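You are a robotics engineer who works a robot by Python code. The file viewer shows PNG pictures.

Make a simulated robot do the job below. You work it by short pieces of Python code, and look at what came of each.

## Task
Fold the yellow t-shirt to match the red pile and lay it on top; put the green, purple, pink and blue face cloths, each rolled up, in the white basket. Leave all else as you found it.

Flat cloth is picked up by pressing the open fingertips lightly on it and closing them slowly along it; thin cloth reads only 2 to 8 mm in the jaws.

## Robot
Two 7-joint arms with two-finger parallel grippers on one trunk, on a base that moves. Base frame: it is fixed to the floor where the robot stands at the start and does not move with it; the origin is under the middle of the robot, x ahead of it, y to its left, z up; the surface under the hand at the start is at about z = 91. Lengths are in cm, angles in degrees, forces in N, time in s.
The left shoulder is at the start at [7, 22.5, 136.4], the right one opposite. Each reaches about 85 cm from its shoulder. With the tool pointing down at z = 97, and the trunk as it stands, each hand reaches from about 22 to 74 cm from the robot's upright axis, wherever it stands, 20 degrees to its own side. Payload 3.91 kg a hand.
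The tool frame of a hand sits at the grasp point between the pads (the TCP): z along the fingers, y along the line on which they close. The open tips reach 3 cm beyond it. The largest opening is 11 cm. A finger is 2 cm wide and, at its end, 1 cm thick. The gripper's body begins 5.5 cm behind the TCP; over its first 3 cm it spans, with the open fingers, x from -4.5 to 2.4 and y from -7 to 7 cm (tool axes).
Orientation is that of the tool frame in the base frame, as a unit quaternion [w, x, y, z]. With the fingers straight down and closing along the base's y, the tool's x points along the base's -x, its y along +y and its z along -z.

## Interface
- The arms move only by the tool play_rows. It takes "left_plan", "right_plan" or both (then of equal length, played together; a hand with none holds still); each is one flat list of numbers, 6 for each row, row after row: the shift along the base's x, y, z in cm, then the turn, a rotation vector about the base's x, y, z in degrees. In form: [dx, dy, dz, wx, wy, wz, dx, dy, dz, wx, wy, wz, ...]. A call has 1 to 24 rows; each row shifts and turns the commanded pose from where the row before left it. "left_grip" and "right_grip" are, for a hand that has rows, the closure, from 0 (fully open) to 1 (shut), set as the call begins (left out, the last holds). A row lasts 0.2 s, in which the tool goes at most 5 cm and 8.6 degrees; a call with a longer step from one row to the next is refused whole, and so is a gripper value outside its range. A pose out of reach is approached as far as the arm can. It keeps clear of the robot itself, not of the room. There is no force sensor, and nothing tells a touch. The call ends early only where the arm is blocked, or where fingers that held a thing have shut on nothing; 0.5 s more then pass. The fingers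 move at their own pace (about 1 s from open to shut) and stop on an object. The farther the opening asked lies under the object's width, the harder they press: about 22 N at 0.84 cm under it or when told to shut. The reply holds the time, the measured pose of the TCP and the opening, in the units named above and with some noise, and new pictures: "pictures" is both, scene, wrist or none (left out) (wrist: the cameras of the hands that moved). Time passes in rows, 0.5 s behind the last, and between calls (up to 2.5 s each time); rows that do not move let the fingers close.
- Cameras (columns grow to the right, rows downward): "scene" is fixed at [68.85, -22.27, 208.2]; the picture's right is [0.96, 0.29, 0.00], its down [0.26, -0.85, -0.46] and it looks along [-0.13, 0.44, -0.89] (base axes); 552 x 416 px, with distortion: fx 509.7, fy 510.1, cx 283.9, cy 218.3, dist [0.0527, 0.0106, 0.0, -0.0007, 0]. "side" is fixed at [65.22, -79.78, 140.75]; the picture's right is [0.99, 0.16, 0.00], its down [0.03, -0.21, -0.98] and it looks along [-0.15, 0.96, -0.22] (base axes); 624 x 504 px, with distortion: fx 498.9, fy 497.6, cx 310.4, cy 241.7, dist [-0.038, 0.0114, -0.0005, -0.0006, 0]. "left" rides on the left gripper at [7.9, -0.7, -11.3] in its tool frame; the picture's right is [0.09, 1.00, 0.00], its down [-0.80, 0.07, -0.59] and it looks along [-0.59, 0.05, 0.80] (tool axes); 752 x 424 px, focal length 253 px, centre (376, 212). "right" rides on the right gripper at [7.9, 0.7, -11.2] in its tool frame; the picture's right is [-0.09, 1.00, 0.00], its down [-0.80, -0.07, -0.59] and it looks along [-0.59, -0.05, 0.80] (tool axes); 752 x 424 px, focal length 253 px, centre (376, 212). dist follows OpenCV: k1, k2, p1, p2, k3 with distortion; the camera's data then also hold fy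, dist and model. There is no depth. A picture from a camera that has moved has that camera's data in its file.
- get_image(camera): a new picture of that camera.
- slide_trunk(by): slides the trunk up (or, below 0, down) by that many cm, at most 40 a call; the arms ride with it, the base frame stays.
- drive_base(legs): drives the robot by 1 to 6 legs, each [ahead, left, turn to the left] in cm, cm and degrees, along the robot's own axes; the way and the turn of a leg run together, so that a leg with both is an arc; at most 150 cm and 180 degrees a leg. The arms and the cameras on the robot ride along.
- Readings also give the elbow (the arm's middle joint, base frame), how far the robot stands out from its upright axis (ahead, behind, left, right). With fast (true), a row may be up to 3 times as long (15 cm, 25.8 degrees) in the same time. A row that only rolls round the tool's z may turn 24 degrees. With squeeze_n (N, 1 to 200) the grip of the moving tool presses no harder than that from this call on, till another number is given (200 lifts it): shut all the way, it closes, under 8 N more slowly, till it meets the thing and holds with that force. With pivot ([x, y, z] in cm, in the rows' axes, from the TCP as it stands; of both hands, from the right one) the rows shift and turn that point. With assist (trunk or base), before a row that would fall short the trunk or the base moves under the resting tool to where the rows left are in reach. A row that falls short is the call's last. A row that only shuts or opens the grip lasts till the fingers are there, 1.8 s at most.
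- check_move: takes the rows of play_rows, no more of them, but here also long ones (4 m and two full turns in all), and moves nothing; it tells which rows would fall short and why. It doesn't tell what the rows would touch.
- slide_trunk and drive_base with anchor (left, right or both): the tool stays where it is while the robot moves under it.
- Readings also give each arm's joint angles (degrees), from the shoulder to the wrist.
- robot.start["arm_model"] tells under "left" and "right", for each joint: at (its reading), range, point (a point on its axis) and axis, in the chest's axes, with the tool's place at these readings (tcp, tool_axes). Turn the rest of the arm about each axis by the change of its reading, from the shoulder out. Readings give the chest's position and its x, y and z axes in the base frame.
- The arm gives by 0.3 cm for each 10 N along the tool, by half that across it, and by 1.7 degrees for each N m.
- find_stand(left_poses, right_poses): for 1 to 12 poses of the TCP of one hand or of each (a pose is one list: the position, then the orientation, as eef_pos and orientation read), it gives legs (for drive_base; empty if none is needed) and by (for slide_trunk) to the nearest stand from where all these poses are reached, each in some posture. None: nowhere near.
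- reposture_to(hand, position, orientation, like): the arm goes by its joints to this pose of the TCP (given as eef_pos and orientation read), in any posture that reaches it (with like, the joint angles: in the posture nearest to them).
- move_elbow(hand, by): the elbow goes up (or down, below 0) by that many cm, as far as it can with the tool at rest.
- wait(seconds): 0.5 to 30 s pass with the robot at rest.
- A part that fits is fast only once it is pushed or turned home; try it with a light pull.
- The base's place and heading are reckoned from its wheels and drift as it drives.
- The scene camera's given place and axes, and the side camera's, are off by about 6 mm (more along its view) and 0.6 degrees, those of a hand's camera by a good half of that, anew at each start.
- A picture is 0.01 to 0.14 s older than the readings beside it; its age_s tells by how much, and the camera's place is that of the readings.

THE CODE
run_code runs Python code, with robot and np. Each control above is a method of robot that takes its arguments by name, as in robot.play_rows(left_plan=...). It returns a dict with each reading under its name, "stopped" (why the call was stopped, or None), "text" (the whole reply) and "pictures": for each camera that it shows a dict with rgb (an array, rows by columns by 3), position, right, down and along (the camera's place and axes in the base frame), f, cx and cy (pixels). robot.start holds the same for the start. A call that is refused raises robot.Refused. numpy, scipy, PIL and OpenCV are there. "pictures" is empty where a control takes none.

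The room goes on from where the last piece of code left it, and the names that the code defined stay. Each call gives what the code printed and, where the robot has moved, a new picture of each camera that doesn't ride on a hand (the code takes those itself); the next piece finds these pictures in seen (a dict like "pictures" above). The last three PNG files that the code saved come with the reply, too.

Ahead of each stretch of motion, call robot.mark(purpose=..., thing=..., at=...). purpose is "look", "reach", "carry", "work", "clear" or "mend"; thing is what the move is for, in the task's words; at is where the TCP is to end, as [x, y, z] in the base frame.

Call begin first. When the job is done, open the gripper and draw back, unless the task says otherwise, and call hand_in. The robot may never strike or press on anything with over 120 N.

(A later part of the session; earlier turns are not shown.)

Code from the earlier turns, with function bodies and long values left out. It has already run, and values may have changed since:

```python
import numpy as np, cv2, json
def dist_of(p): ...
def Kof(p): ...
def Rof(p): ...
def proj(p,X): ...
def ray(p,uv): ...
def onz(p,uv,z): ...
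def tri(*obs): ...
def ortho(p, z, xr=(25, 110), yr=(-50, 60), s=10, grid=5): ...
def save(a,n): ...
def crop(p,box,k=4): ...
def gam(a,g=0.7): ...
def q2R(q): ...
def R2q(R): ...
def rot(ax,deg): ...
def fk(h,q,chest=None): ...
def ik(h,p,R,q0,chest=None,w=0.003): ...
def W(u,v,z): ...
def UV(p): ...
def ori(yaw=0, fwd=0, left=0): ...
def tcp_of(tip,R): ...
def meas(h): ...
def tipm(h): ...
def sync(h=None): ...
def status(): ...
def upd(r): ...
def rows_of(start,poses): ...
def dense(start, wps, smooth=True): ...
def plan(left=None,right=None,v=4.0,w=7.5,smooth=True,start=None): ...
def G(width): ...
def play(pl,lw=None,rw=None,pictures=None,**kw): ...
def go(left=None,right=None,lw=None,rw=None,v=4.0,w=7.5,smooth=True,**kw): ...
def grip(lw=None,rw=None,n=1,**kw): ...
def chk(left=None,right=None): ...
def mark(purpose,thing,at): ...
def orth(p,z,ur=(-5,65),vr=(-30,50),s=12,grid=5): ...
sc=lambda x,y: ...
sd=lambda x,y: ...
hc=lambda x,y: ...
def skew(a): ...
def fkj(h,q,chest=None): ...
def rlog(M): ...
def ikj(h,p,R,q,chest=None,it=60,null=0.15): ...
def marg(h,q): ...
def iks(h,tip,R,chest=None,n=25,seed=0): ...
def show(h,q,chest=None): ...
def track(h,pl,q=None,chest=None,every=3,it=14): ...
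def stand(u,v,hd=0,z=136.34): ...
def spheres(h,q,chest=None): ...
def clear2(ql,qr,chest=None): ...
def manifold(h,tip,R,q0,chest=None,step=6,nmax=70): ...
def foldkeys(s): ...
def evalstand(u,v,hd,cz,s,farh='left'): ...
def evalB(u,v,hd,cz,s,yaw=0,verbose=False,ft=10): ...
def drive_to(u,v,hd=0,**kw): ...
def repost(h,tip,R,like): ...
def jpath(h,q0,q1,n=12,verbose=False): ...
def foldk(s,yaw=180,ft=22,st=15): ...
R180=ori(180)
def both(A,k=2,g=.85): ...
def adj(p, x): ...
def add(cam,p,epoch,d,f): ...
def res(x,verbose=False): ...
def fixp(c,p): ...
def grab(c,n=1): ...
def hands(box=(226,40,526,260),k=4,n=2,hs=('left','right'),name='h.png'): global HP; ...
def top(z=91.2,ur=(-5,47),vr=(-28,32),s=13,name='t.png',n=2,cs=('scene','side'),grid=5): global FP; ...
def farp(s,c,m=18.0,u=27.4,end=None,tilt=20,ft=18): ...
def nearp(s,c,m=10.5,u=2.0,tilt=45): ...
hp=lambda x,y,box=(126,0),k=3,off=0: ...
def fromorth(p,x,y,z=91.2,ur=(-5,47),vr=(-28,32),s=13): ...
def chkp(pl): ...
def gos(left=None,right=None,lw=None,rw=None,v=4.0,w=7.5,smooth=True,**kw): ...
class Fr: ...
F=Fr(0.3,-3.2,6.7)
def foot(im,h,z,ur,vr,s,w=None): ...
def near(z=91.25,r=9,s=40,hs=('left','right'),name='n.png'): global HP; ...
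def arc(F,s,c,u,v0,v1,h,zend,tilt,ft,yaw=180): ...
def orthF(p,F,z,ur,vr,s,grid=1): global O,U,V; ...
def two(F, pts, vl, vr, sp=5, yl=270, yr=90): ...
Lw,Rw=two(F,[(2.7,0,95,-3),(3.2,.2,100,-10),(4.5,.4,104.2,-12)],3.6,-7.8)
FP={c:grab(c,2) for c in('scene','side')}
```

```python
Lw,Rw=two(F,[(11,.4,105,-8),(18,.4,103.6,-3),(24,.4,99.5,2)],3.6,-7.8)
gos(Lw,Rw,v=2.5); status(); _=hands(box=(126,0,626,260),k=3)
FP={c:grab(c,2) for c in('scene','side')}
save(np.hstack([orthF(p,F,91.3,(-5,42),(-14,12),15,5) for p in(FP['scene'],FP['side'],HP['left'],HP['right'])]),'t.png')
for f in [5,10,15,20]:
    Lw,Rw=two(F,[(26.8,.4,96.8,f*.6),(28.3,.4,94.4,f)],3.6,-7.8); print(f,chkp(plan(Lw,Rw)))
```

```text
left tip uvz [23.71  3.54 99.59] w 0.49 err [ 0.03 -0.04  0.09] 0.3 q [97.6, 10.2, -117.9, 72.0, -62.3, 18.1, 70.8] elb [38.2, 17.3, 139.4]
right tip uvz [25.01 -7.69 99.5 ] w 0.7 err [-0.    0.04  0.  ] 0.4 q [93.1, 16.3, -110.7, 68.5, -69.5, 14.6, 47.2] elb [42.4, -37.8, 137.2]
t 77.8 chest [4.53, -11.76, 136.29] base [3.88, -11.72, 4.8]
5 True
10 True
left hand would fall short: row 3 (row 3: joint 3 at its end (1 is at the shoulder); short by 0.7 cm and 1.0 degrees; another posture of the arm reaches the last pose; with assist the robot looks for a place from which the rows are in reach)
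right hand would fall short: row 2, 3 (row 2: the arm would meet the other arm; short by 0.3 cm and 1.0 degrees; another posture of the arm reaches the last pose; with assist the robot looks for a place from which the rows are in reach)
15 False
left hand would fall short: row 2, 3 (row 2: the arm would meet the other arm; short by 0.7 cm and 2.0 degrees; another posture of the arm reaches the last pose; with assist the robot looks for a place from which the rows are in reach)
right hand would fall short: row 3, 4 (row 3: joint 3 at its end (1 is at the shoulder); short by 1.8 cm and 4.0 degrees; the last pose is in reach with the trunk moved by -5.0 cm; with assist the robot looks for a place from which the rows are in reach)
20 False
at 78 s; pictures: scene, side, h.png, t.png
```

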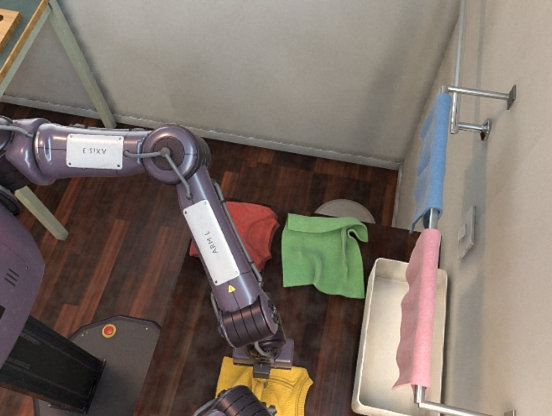

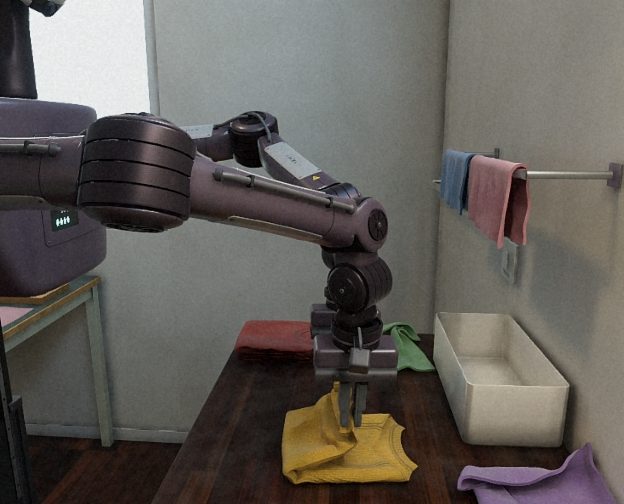

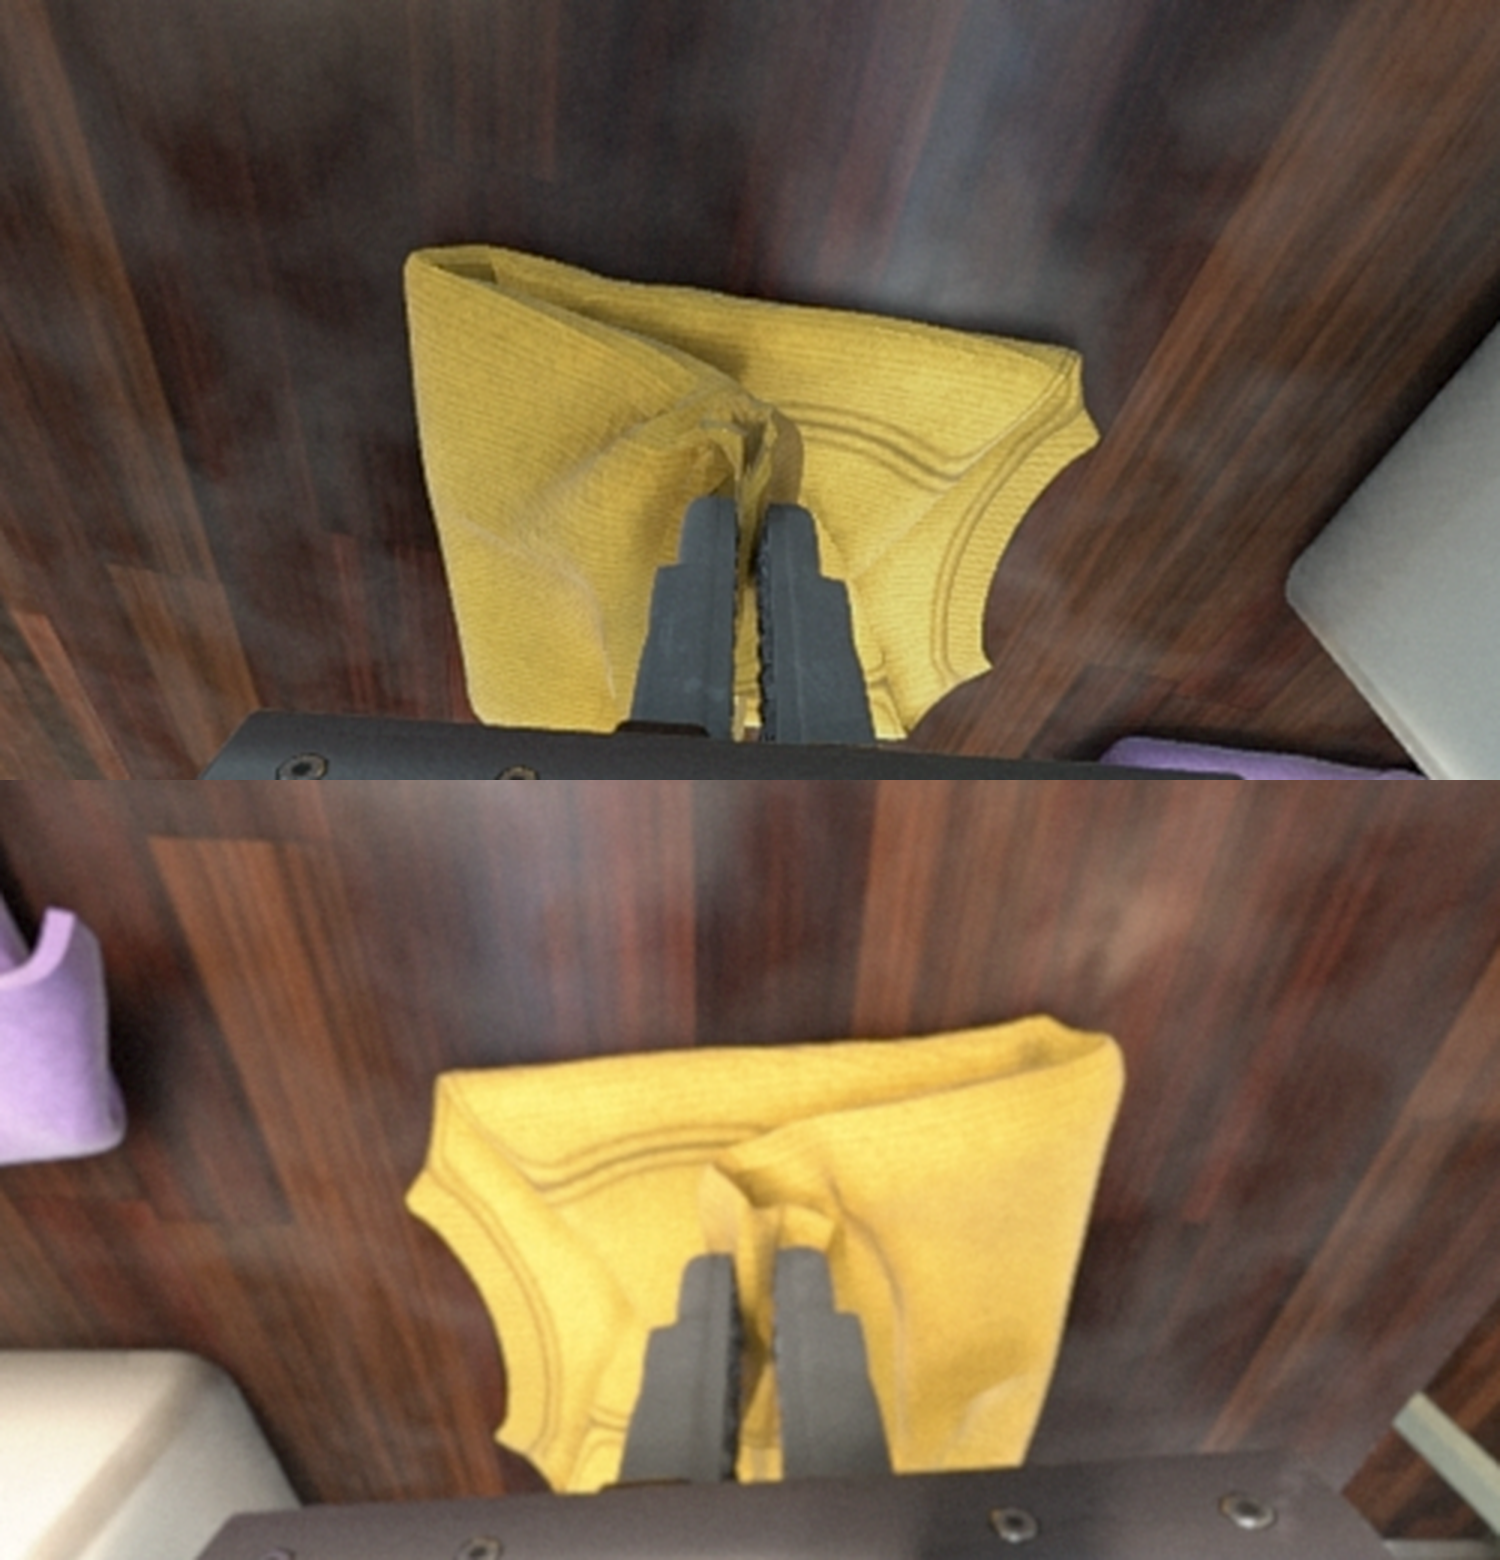

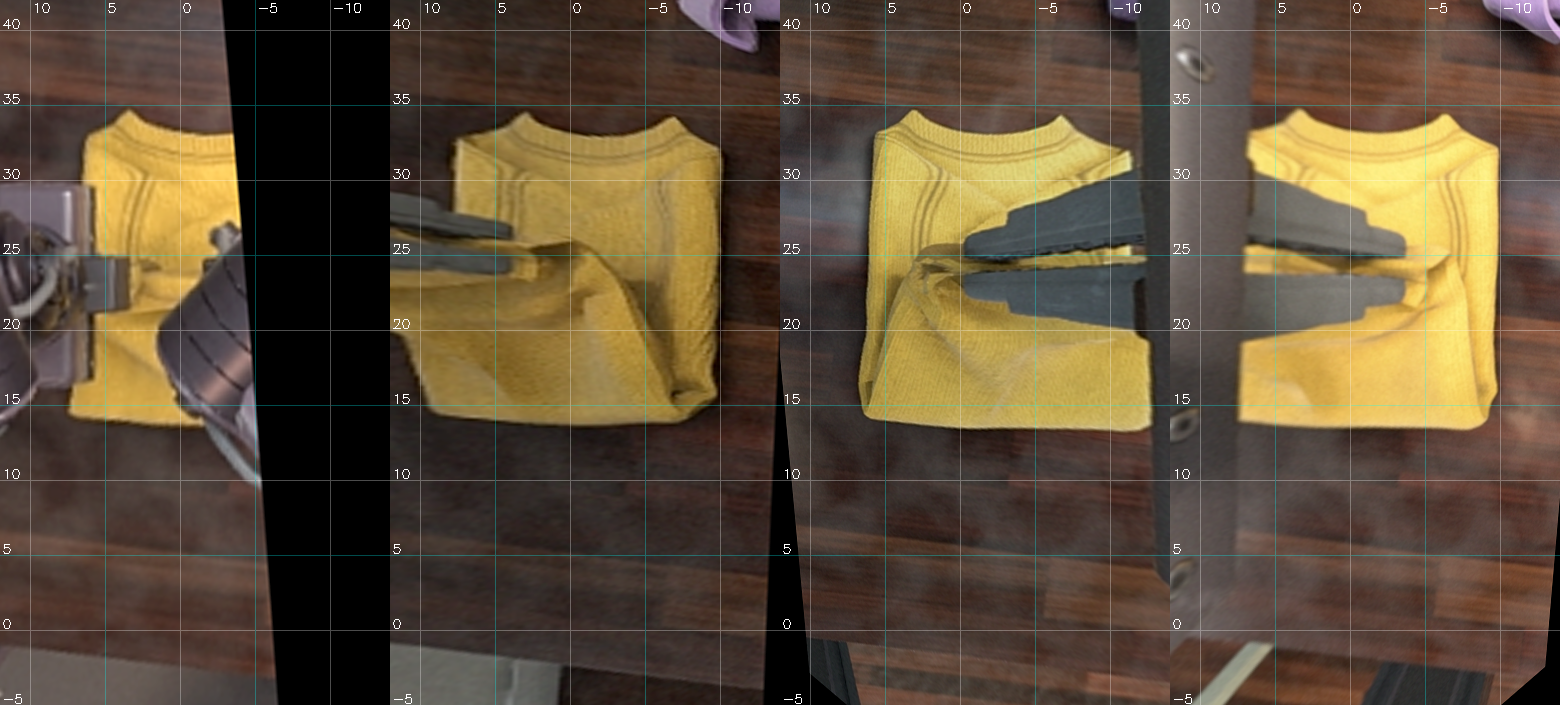

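```python
Lw,Rw=two(F,[(27.3,.4,96.6,5),(29.0,.4,94.2,8)],3.6,-7.8)
gos(Lw,Rw,v=2.0); mark('clear','yellow t-shirt',F.W(34,-7,99)); grip(4.0,4.0); status(); _=hands(box=(126,0,626,260),k=3)
FP={c:grab(c,2) for c in('scene','side')}; save(gam(crop(FP['side'],(250,385,460,504),6),.8),'a.png')
save(np.hstack([orthF(p,F,92,(8,42),(-14,12),15,5) for p in(FP['scene'],FP['side'],HP['left'],HP['right'])]),'t.png')
```

```text
left tip uvz [28.62  4.1  94.19] w 4.0 err [-0.01 -0.07 -0.01] 0.2 q [91.2, -7.1, -141.8, 41.4, -48.4, 46.1, 69.3] elb [38.8, 8.7, 135.4]
right tip uvz [30.04 -7.1  94.21] w 4.0 err [0.07 0.07 0.01] 0.1 q [84.2, -10.4, -142.1, 23.4, -61.1, 51.1, 40.0] elb [41.0, -24.6, 131.9]
t 82.0 chest [4.56, -11.74, 136.38] base [3.88, -11.72, 4.8]
at 82 s; pictures: scene, side, h.png, a.png, t.png
```

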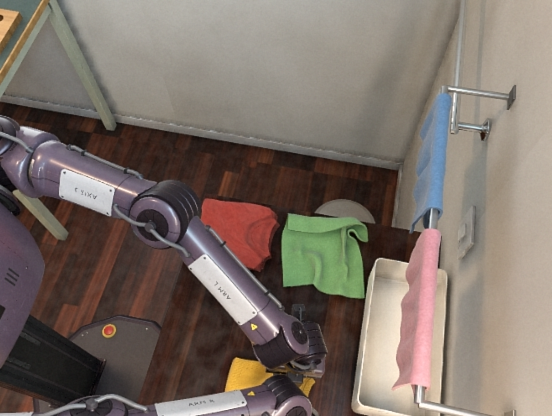

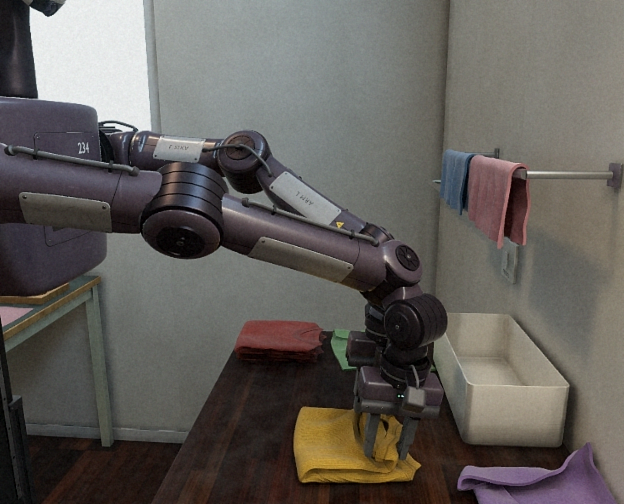

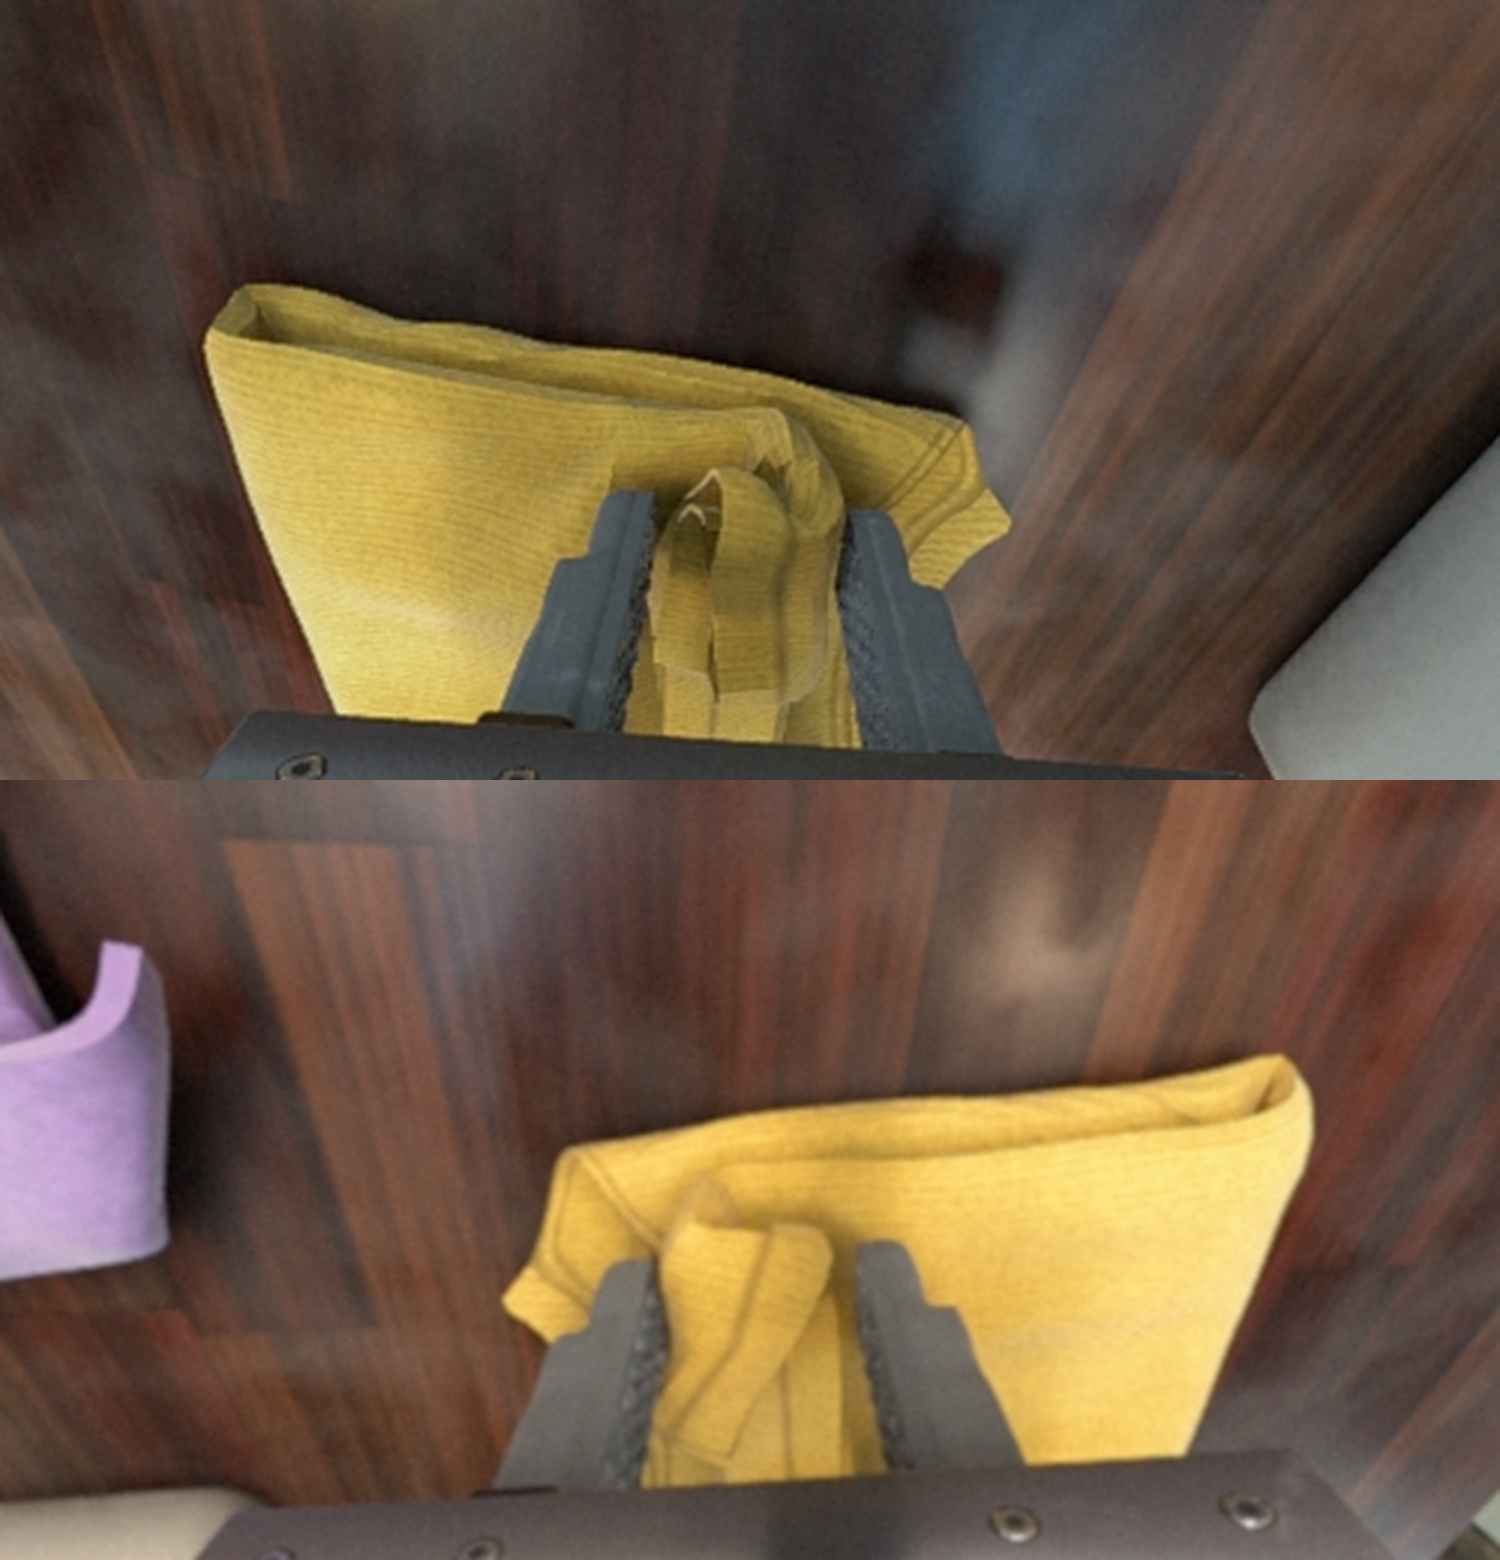

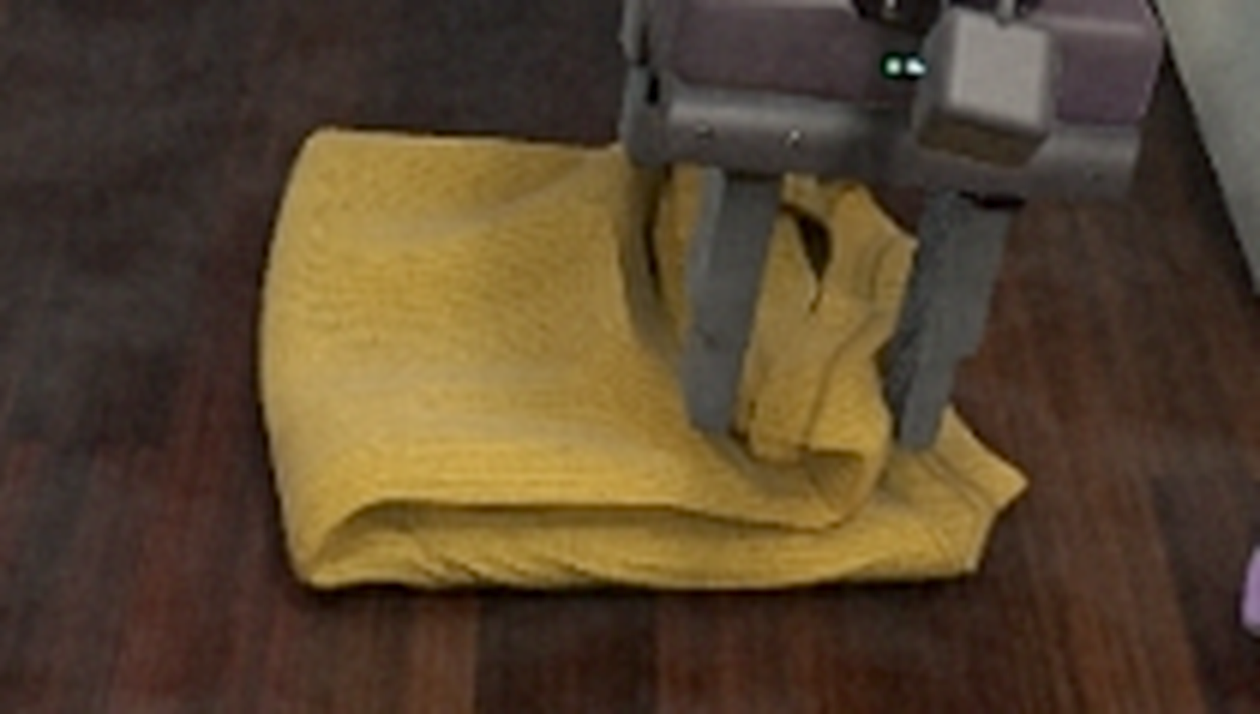

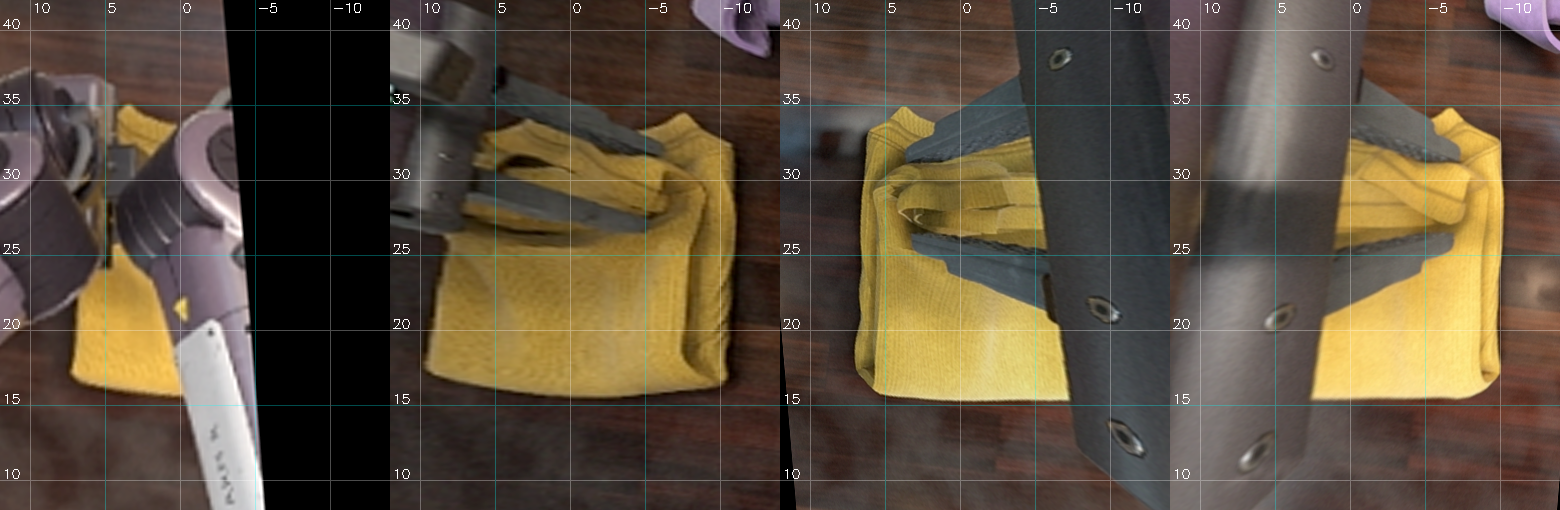

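```python
mark('work','yellow t-shirt',F.W(35,-7.4,97))
Lw,Rw=two(F,[(29.6,.4,93.9,-3),(32.5,.4,93.85,-10),(35.6,.4,93.5,-15),(34.5,.4,97,-15)],3.6,-7.8)
gos(Lw,Rw,v=1.4,w=5); status(); _=hands(box=(126,0,626,260),k=3)
FP={c:grab(c,2) for c in('scene','side')}; save(gam(crop(FP['side'],(250,385,460,504),6),.8),'a.png')
save(np.hstack([orthF(p,F,92,(8,42),(-14,12),15,5) for p in(FP['scene'],FP['side'],HP['left'],HP['right'])]),'t.png')
```

```text
left tip uvz [34.03  4.75 97.04] w 4.0 err [-0.06 -0.06  0.04] 0.2 q [92.8, 5.3, -121.8, 57.8, -52.6, 7.1, 65.8] elb [38.7, 14.8, 136.8]
right tip uvz [35.42 -6.45 96.95] w 4.0 err [ 0.    0.06 -0.05] 0.5 q [89.5, 9.7, -115.6, 54.1, -53.7, 7.9, 44.5] elb [42.7, -34.4, 135.2]
t 85.3 chest [4.58, -11.76, 136.34] base [3.88, -11.72, 4.8]
at 85 s; pictures: scene, side, h.png, a.png, t.png
```

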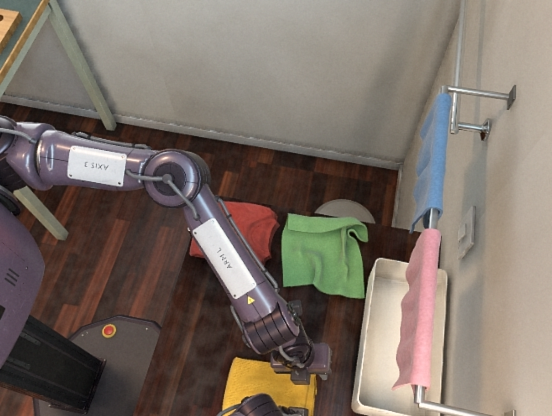

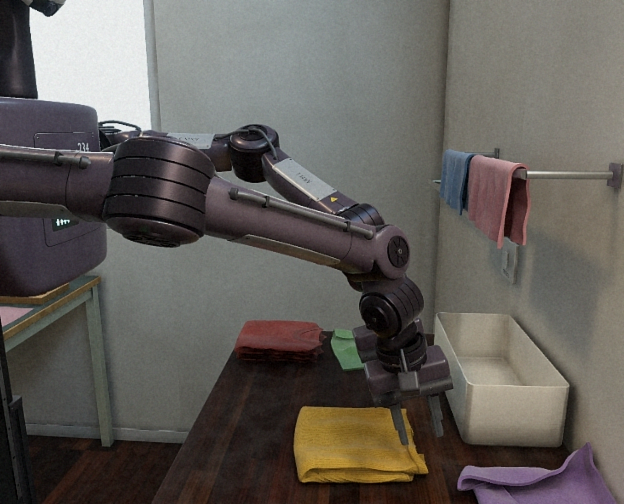

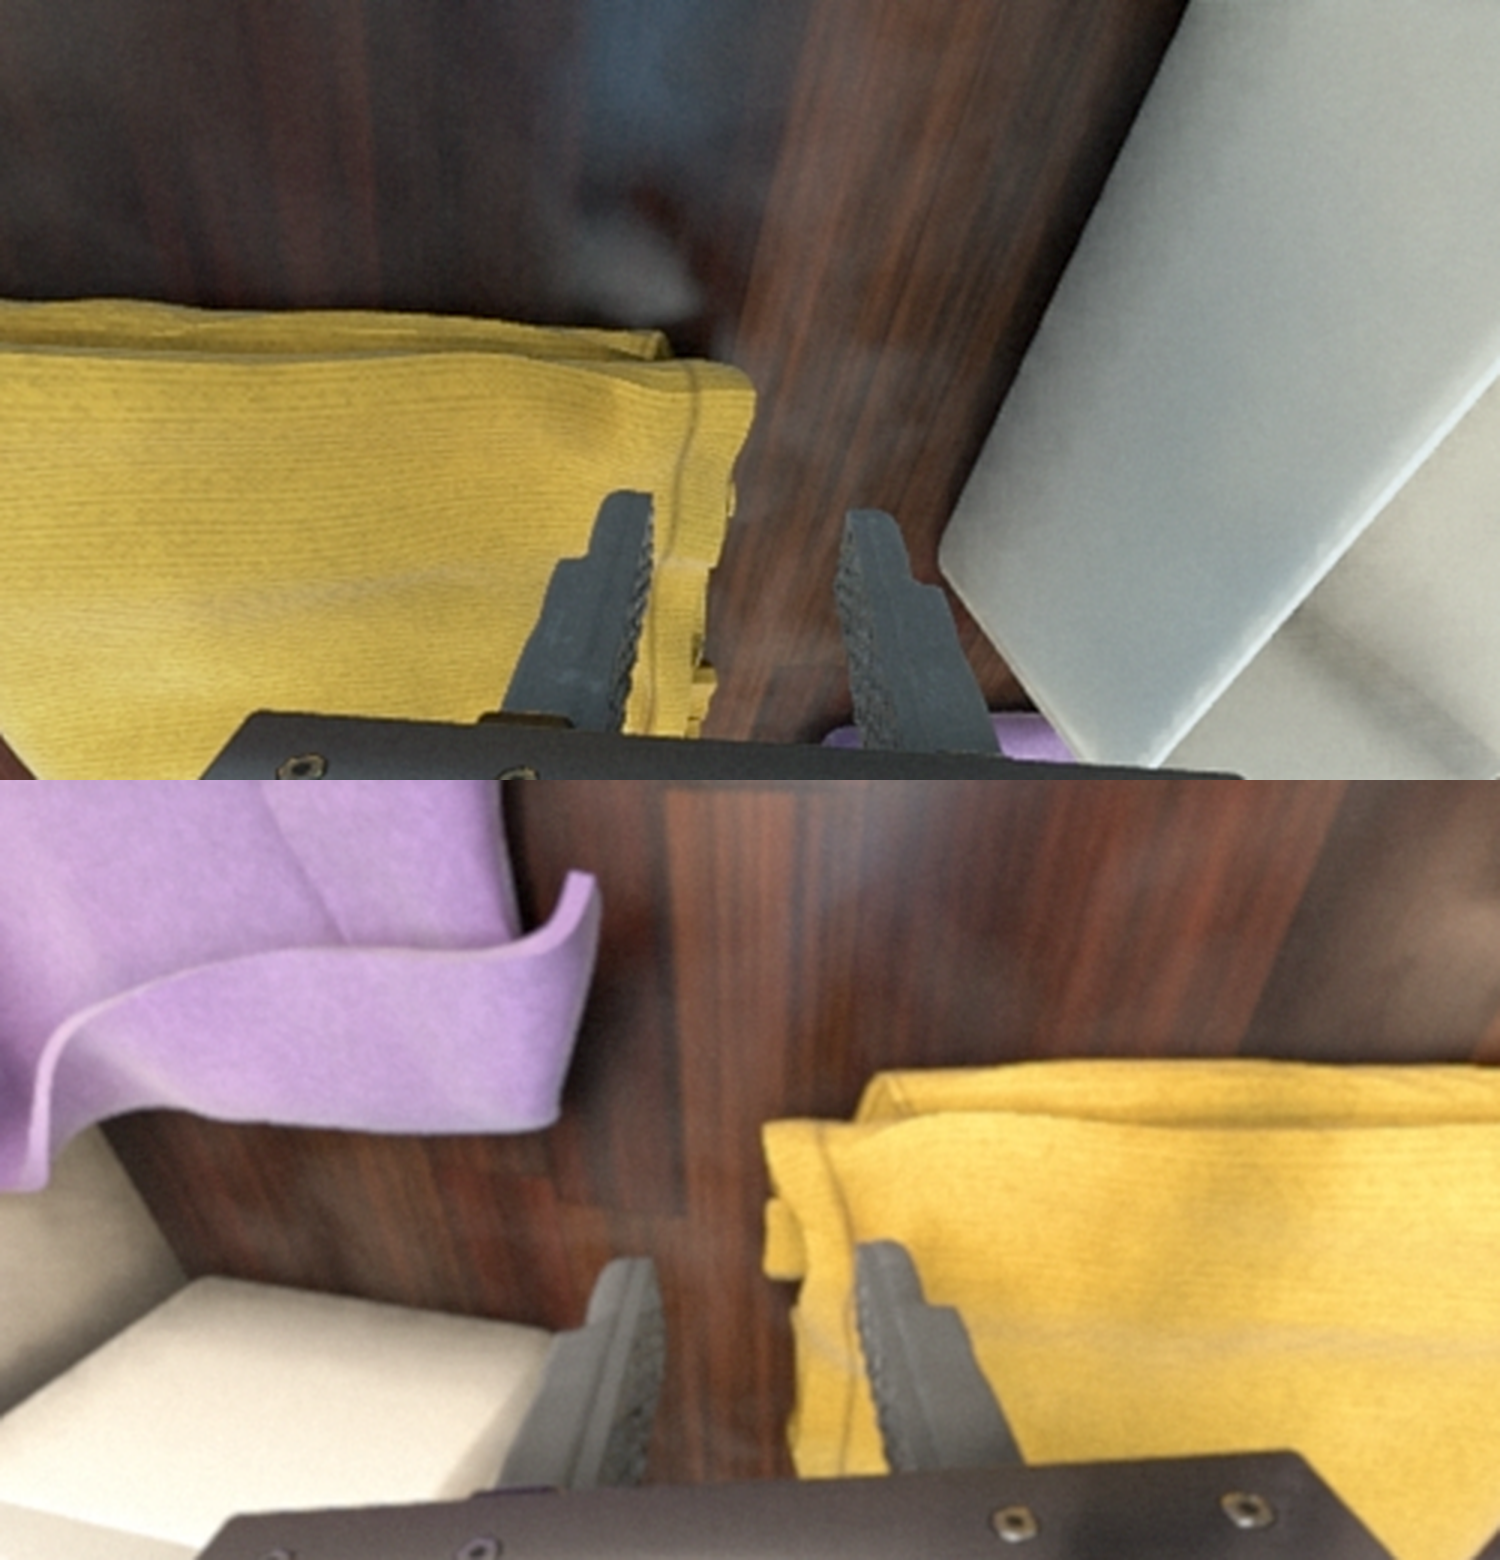

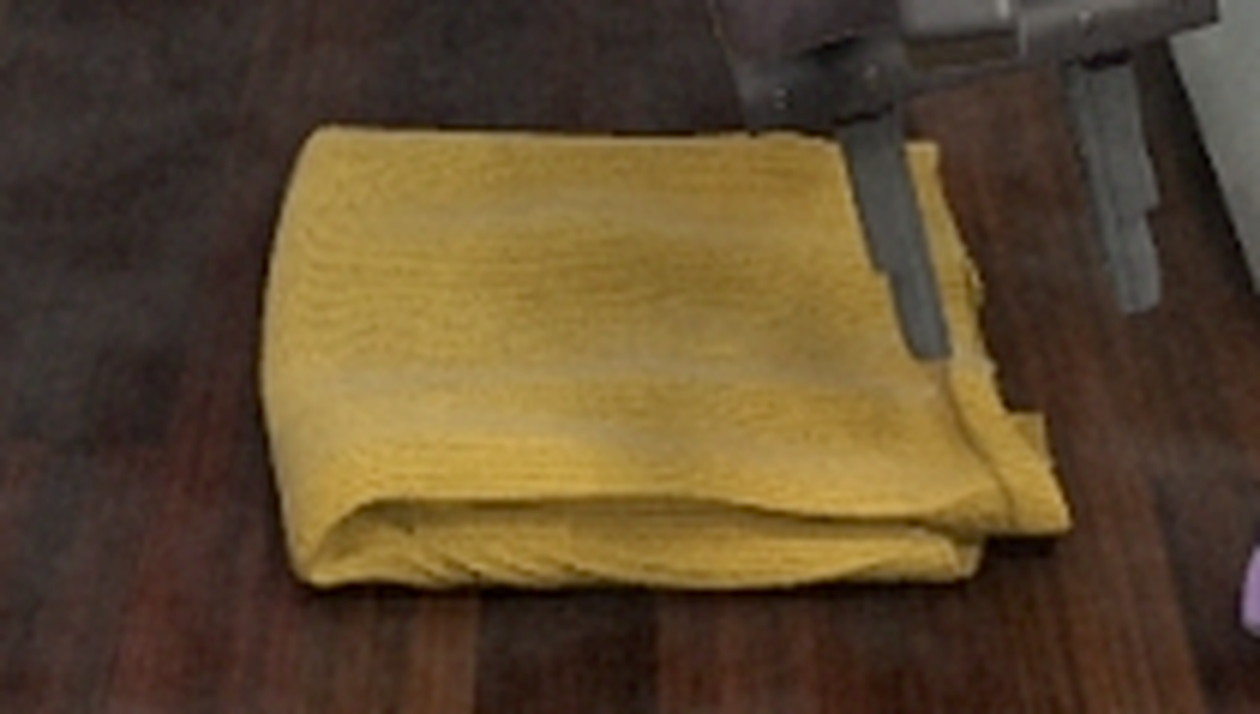

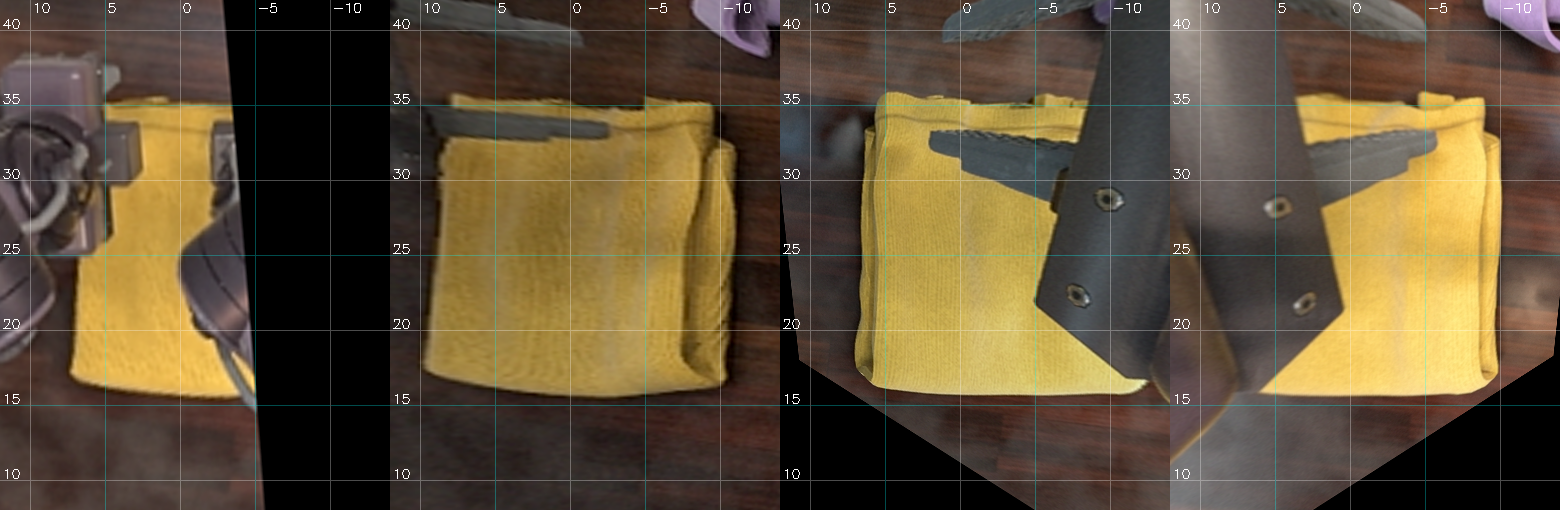

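```python
mark('reach','yellow t-shirt',F.W(25,-1.5,95))
Rw=[(W(26,-16,100),ori(92,-14,-8)),(W(12,-22,101),ori(90,-15,-10))]
gos(None,Rw,None,6.5)
Lw=[F.P(30,1.5,97.5,315,-7,2),F.P(25.3,-1.4,95.2,358,0,0),F.P(25,-1.5,94,360)]
gos(Lw,None,9.0,None,w=8.4); status()
go(left=[F.P(25,-1.5,91.95,360)],v=.9); status(); _=hands(box=(126,0,626,260),k=3,hs=('left',))
def spin(p0,p1,y0,y1,n=6):
    return [(p0+(p1-p0)*i/n,ori(y0+(y1-y0)*i/n)) for i in range(1,n+1)]
sp=spin(F.W(25,-1.5,91.95),W(13,9,91.95),366.7,180)+[(W(8,9.8,91.95),R180),(W(3.2,10,91.95),R180)]
print(chkp(plan(sp,None,2,8)))
```

```text
left tip uvz [25.32 -1.77 94.02] w 9.04 err [ 0.01 -0.02  0.02] 0.3 q [81.2, -6.8, -104.7, 41.4, -74.3, 4.0, 146.2] elb [38.4, 8.2, 131.3]
right tip uvz [ 11.97 -22.05 100.96] w 6.5 err [-0.02 -0.05 -0.03] 0.2 q [100.2, 67.8, -117.3, 124.6, -56.1, -13.5, 53.3] elb [27.8, -59.6, 137.7]
t 91.6 chest [4.42, -11.98, 136.32] base [3.88, -11.72, 4.8]
left tip uvz [25.33 -1.82 92.12] w 8.96 err [ 0.03 -0.04  0.17] 0.3 q [78.9, -8.3, -105.7, 37.5, -72.5, 4.2, 144.6] elb [38.1, 7.4, 130.1]
right tip uvz [ 11.93 -22.04 100.97] w 6.5 err [-0.06 -0.04 -0.02] 0.2 q [100.2, 67.7, -117.3, 124.5, -56.1, -13.5, 53.3] elb [27.9, -59.5, 137.7]
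t 93.6 chest [4.33, -11.98, 136.32] base [3.88, -11.72, 4.8]
True
at 94 s; pictures: scene, side, h.png
```

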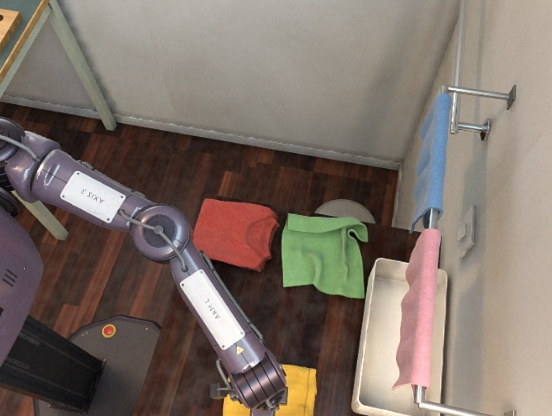

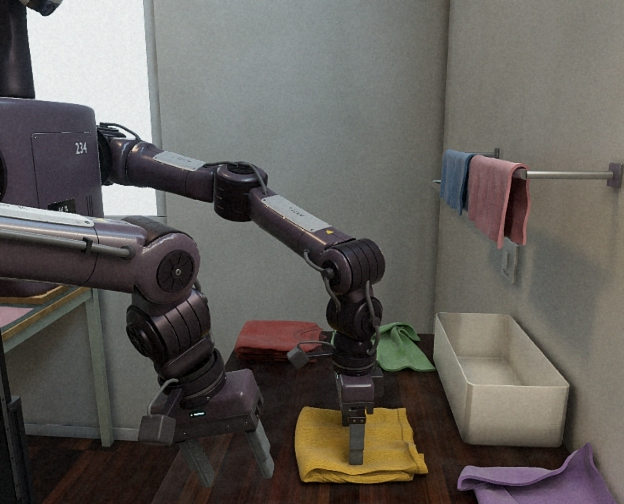

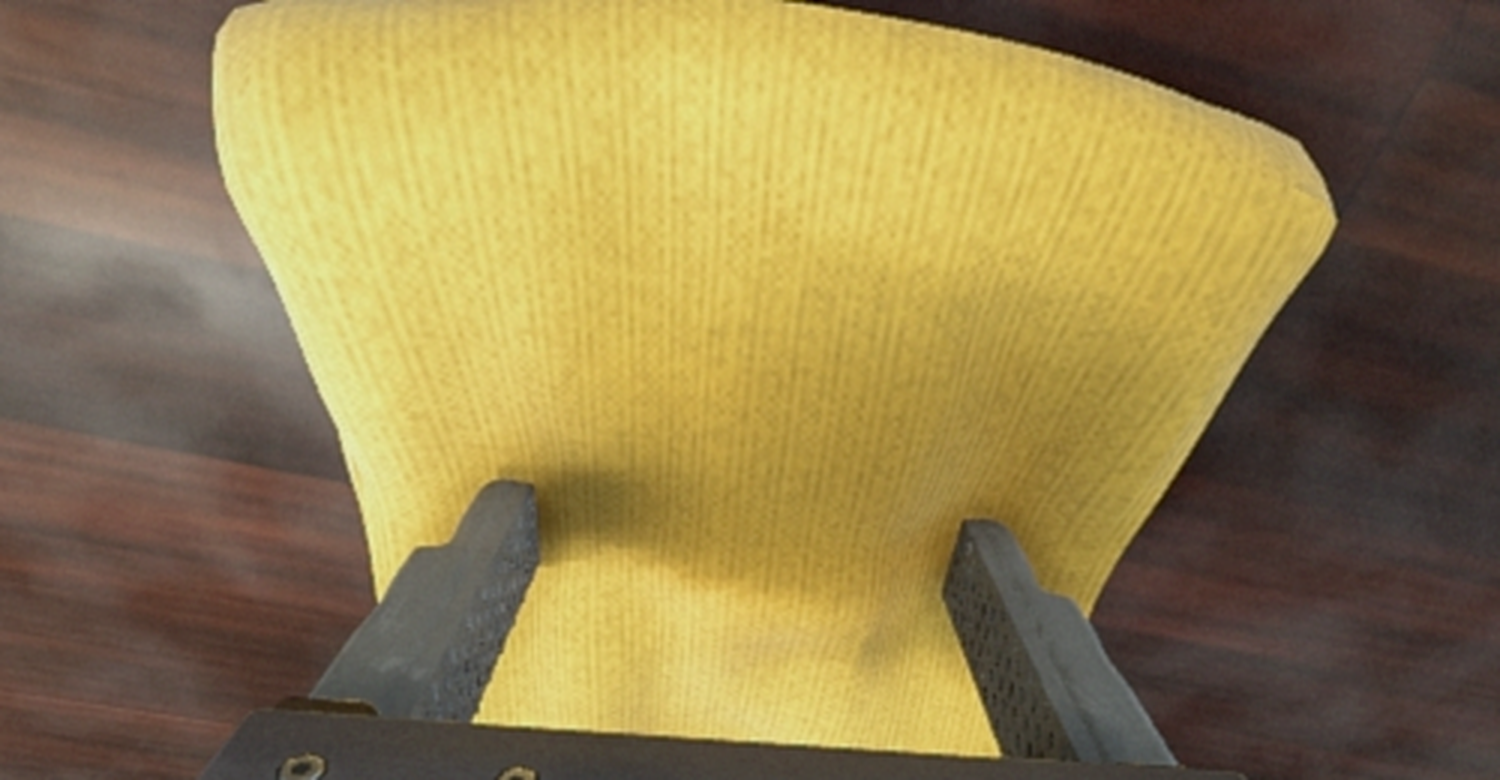

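```python
mark('work','yellow t-shirt',W(3.2,10,95))
gos(sp[:2],None,v=2,w=6); status(); _=hands(box=(126,0,626,260),k=3,hs=('left',))
```

```text
left tip uvz [21.17  1.8  92.14] w 8.98 err [-0.02 -0.03  0.19] 0.4 q [86.2, 4.4, -115.3, 65.7, -65.0, 6.6, 98.2] elb [38.7, 14.2, 133.5]
right tip uvz [ 11.94 -22.07 100.97] w 6.5 err [-0.05 -0.07 -0.02] 0.2 q [100.1, 67.8, -117.4, 124.4, -56.0, -13.5, 53.2] elb [27.8, -59.6, 137.8]
t 96.3 chest [4.34, -11.98, 136.39] base [3.88, -11.72, 4.8]
at 97 s; pictures: scene, side, h.png
```

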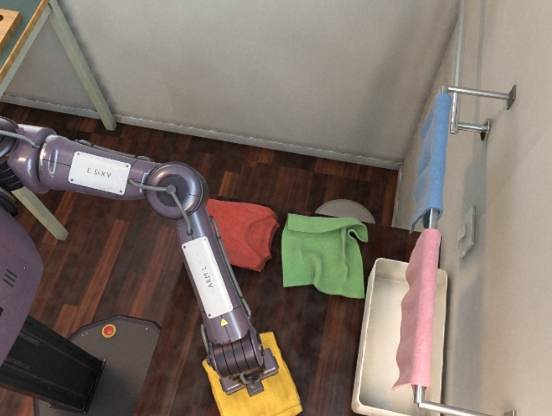

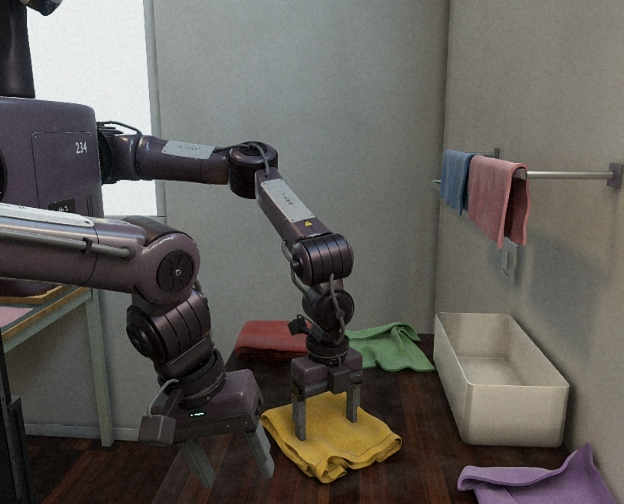

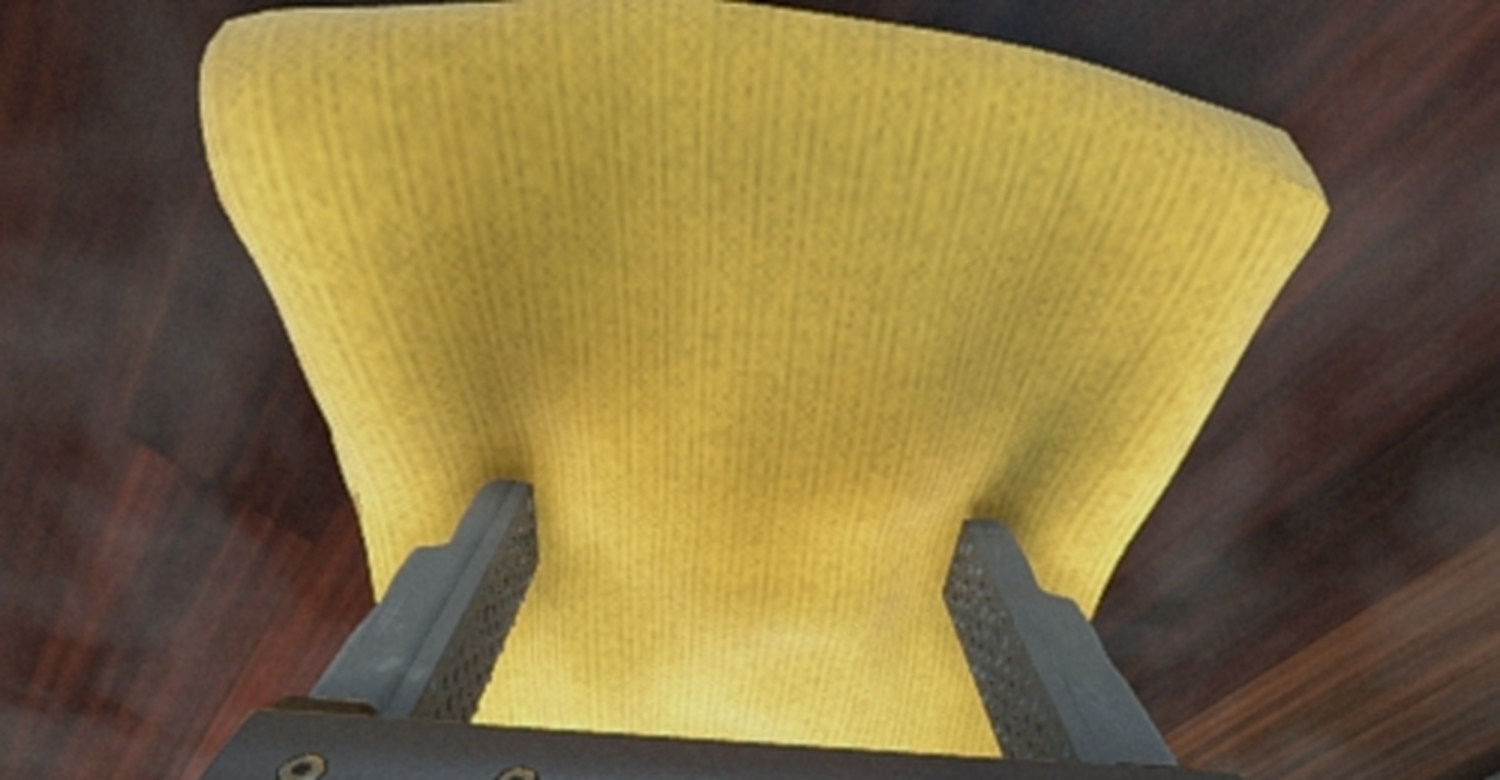

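```python
sp2=sp[2:5]+[(W(13,9,91.95),ori(178.5)),(W(8,9.8,91.95),ori(178.5)),(W(3.4,10,91.95),ori(178.5))]
gos(sp2,None,v=2,w=7.5); status(); _=hands(box=(126,0,626,260),k=3)
FP={c:grab(c,2) for c in('scene','side')}; save(gam(crop(FP['side'],(130,330,340,470),6),.8),'a.png')
save(np.hstack([orth(p,92.3,(-10,16),(-3,23),15,5) for p in(FP['scene'],FP['side'],HP['left'],HP['right'])]),'t.png')
```

```text
left tip uvz [ 3.35 10.1  92.18] w 8.98 err [-0.06  0.09  0.23] 0.3 q [92.8, 26.9, -124.3, 115.6, -58.5, -11.7, -7.1] elb [35.3, 25.51, 136.6]
right tip uvz [ 11.94 -22.05 100.97] w 6.5 err [-0.05 -0.05 -0.02] 0.2 q [99.9, 67.8, -117.1, 124.3, -56.0, -13.5, 53.0] elb [27.8, -59.6, 137.7]
t 101.5 chest [4.28, -11.89, 136.37] base [3.88, -11.72, 4.8]
at 102 s; pictures: scene, side, h.png, a.png, t.png
```

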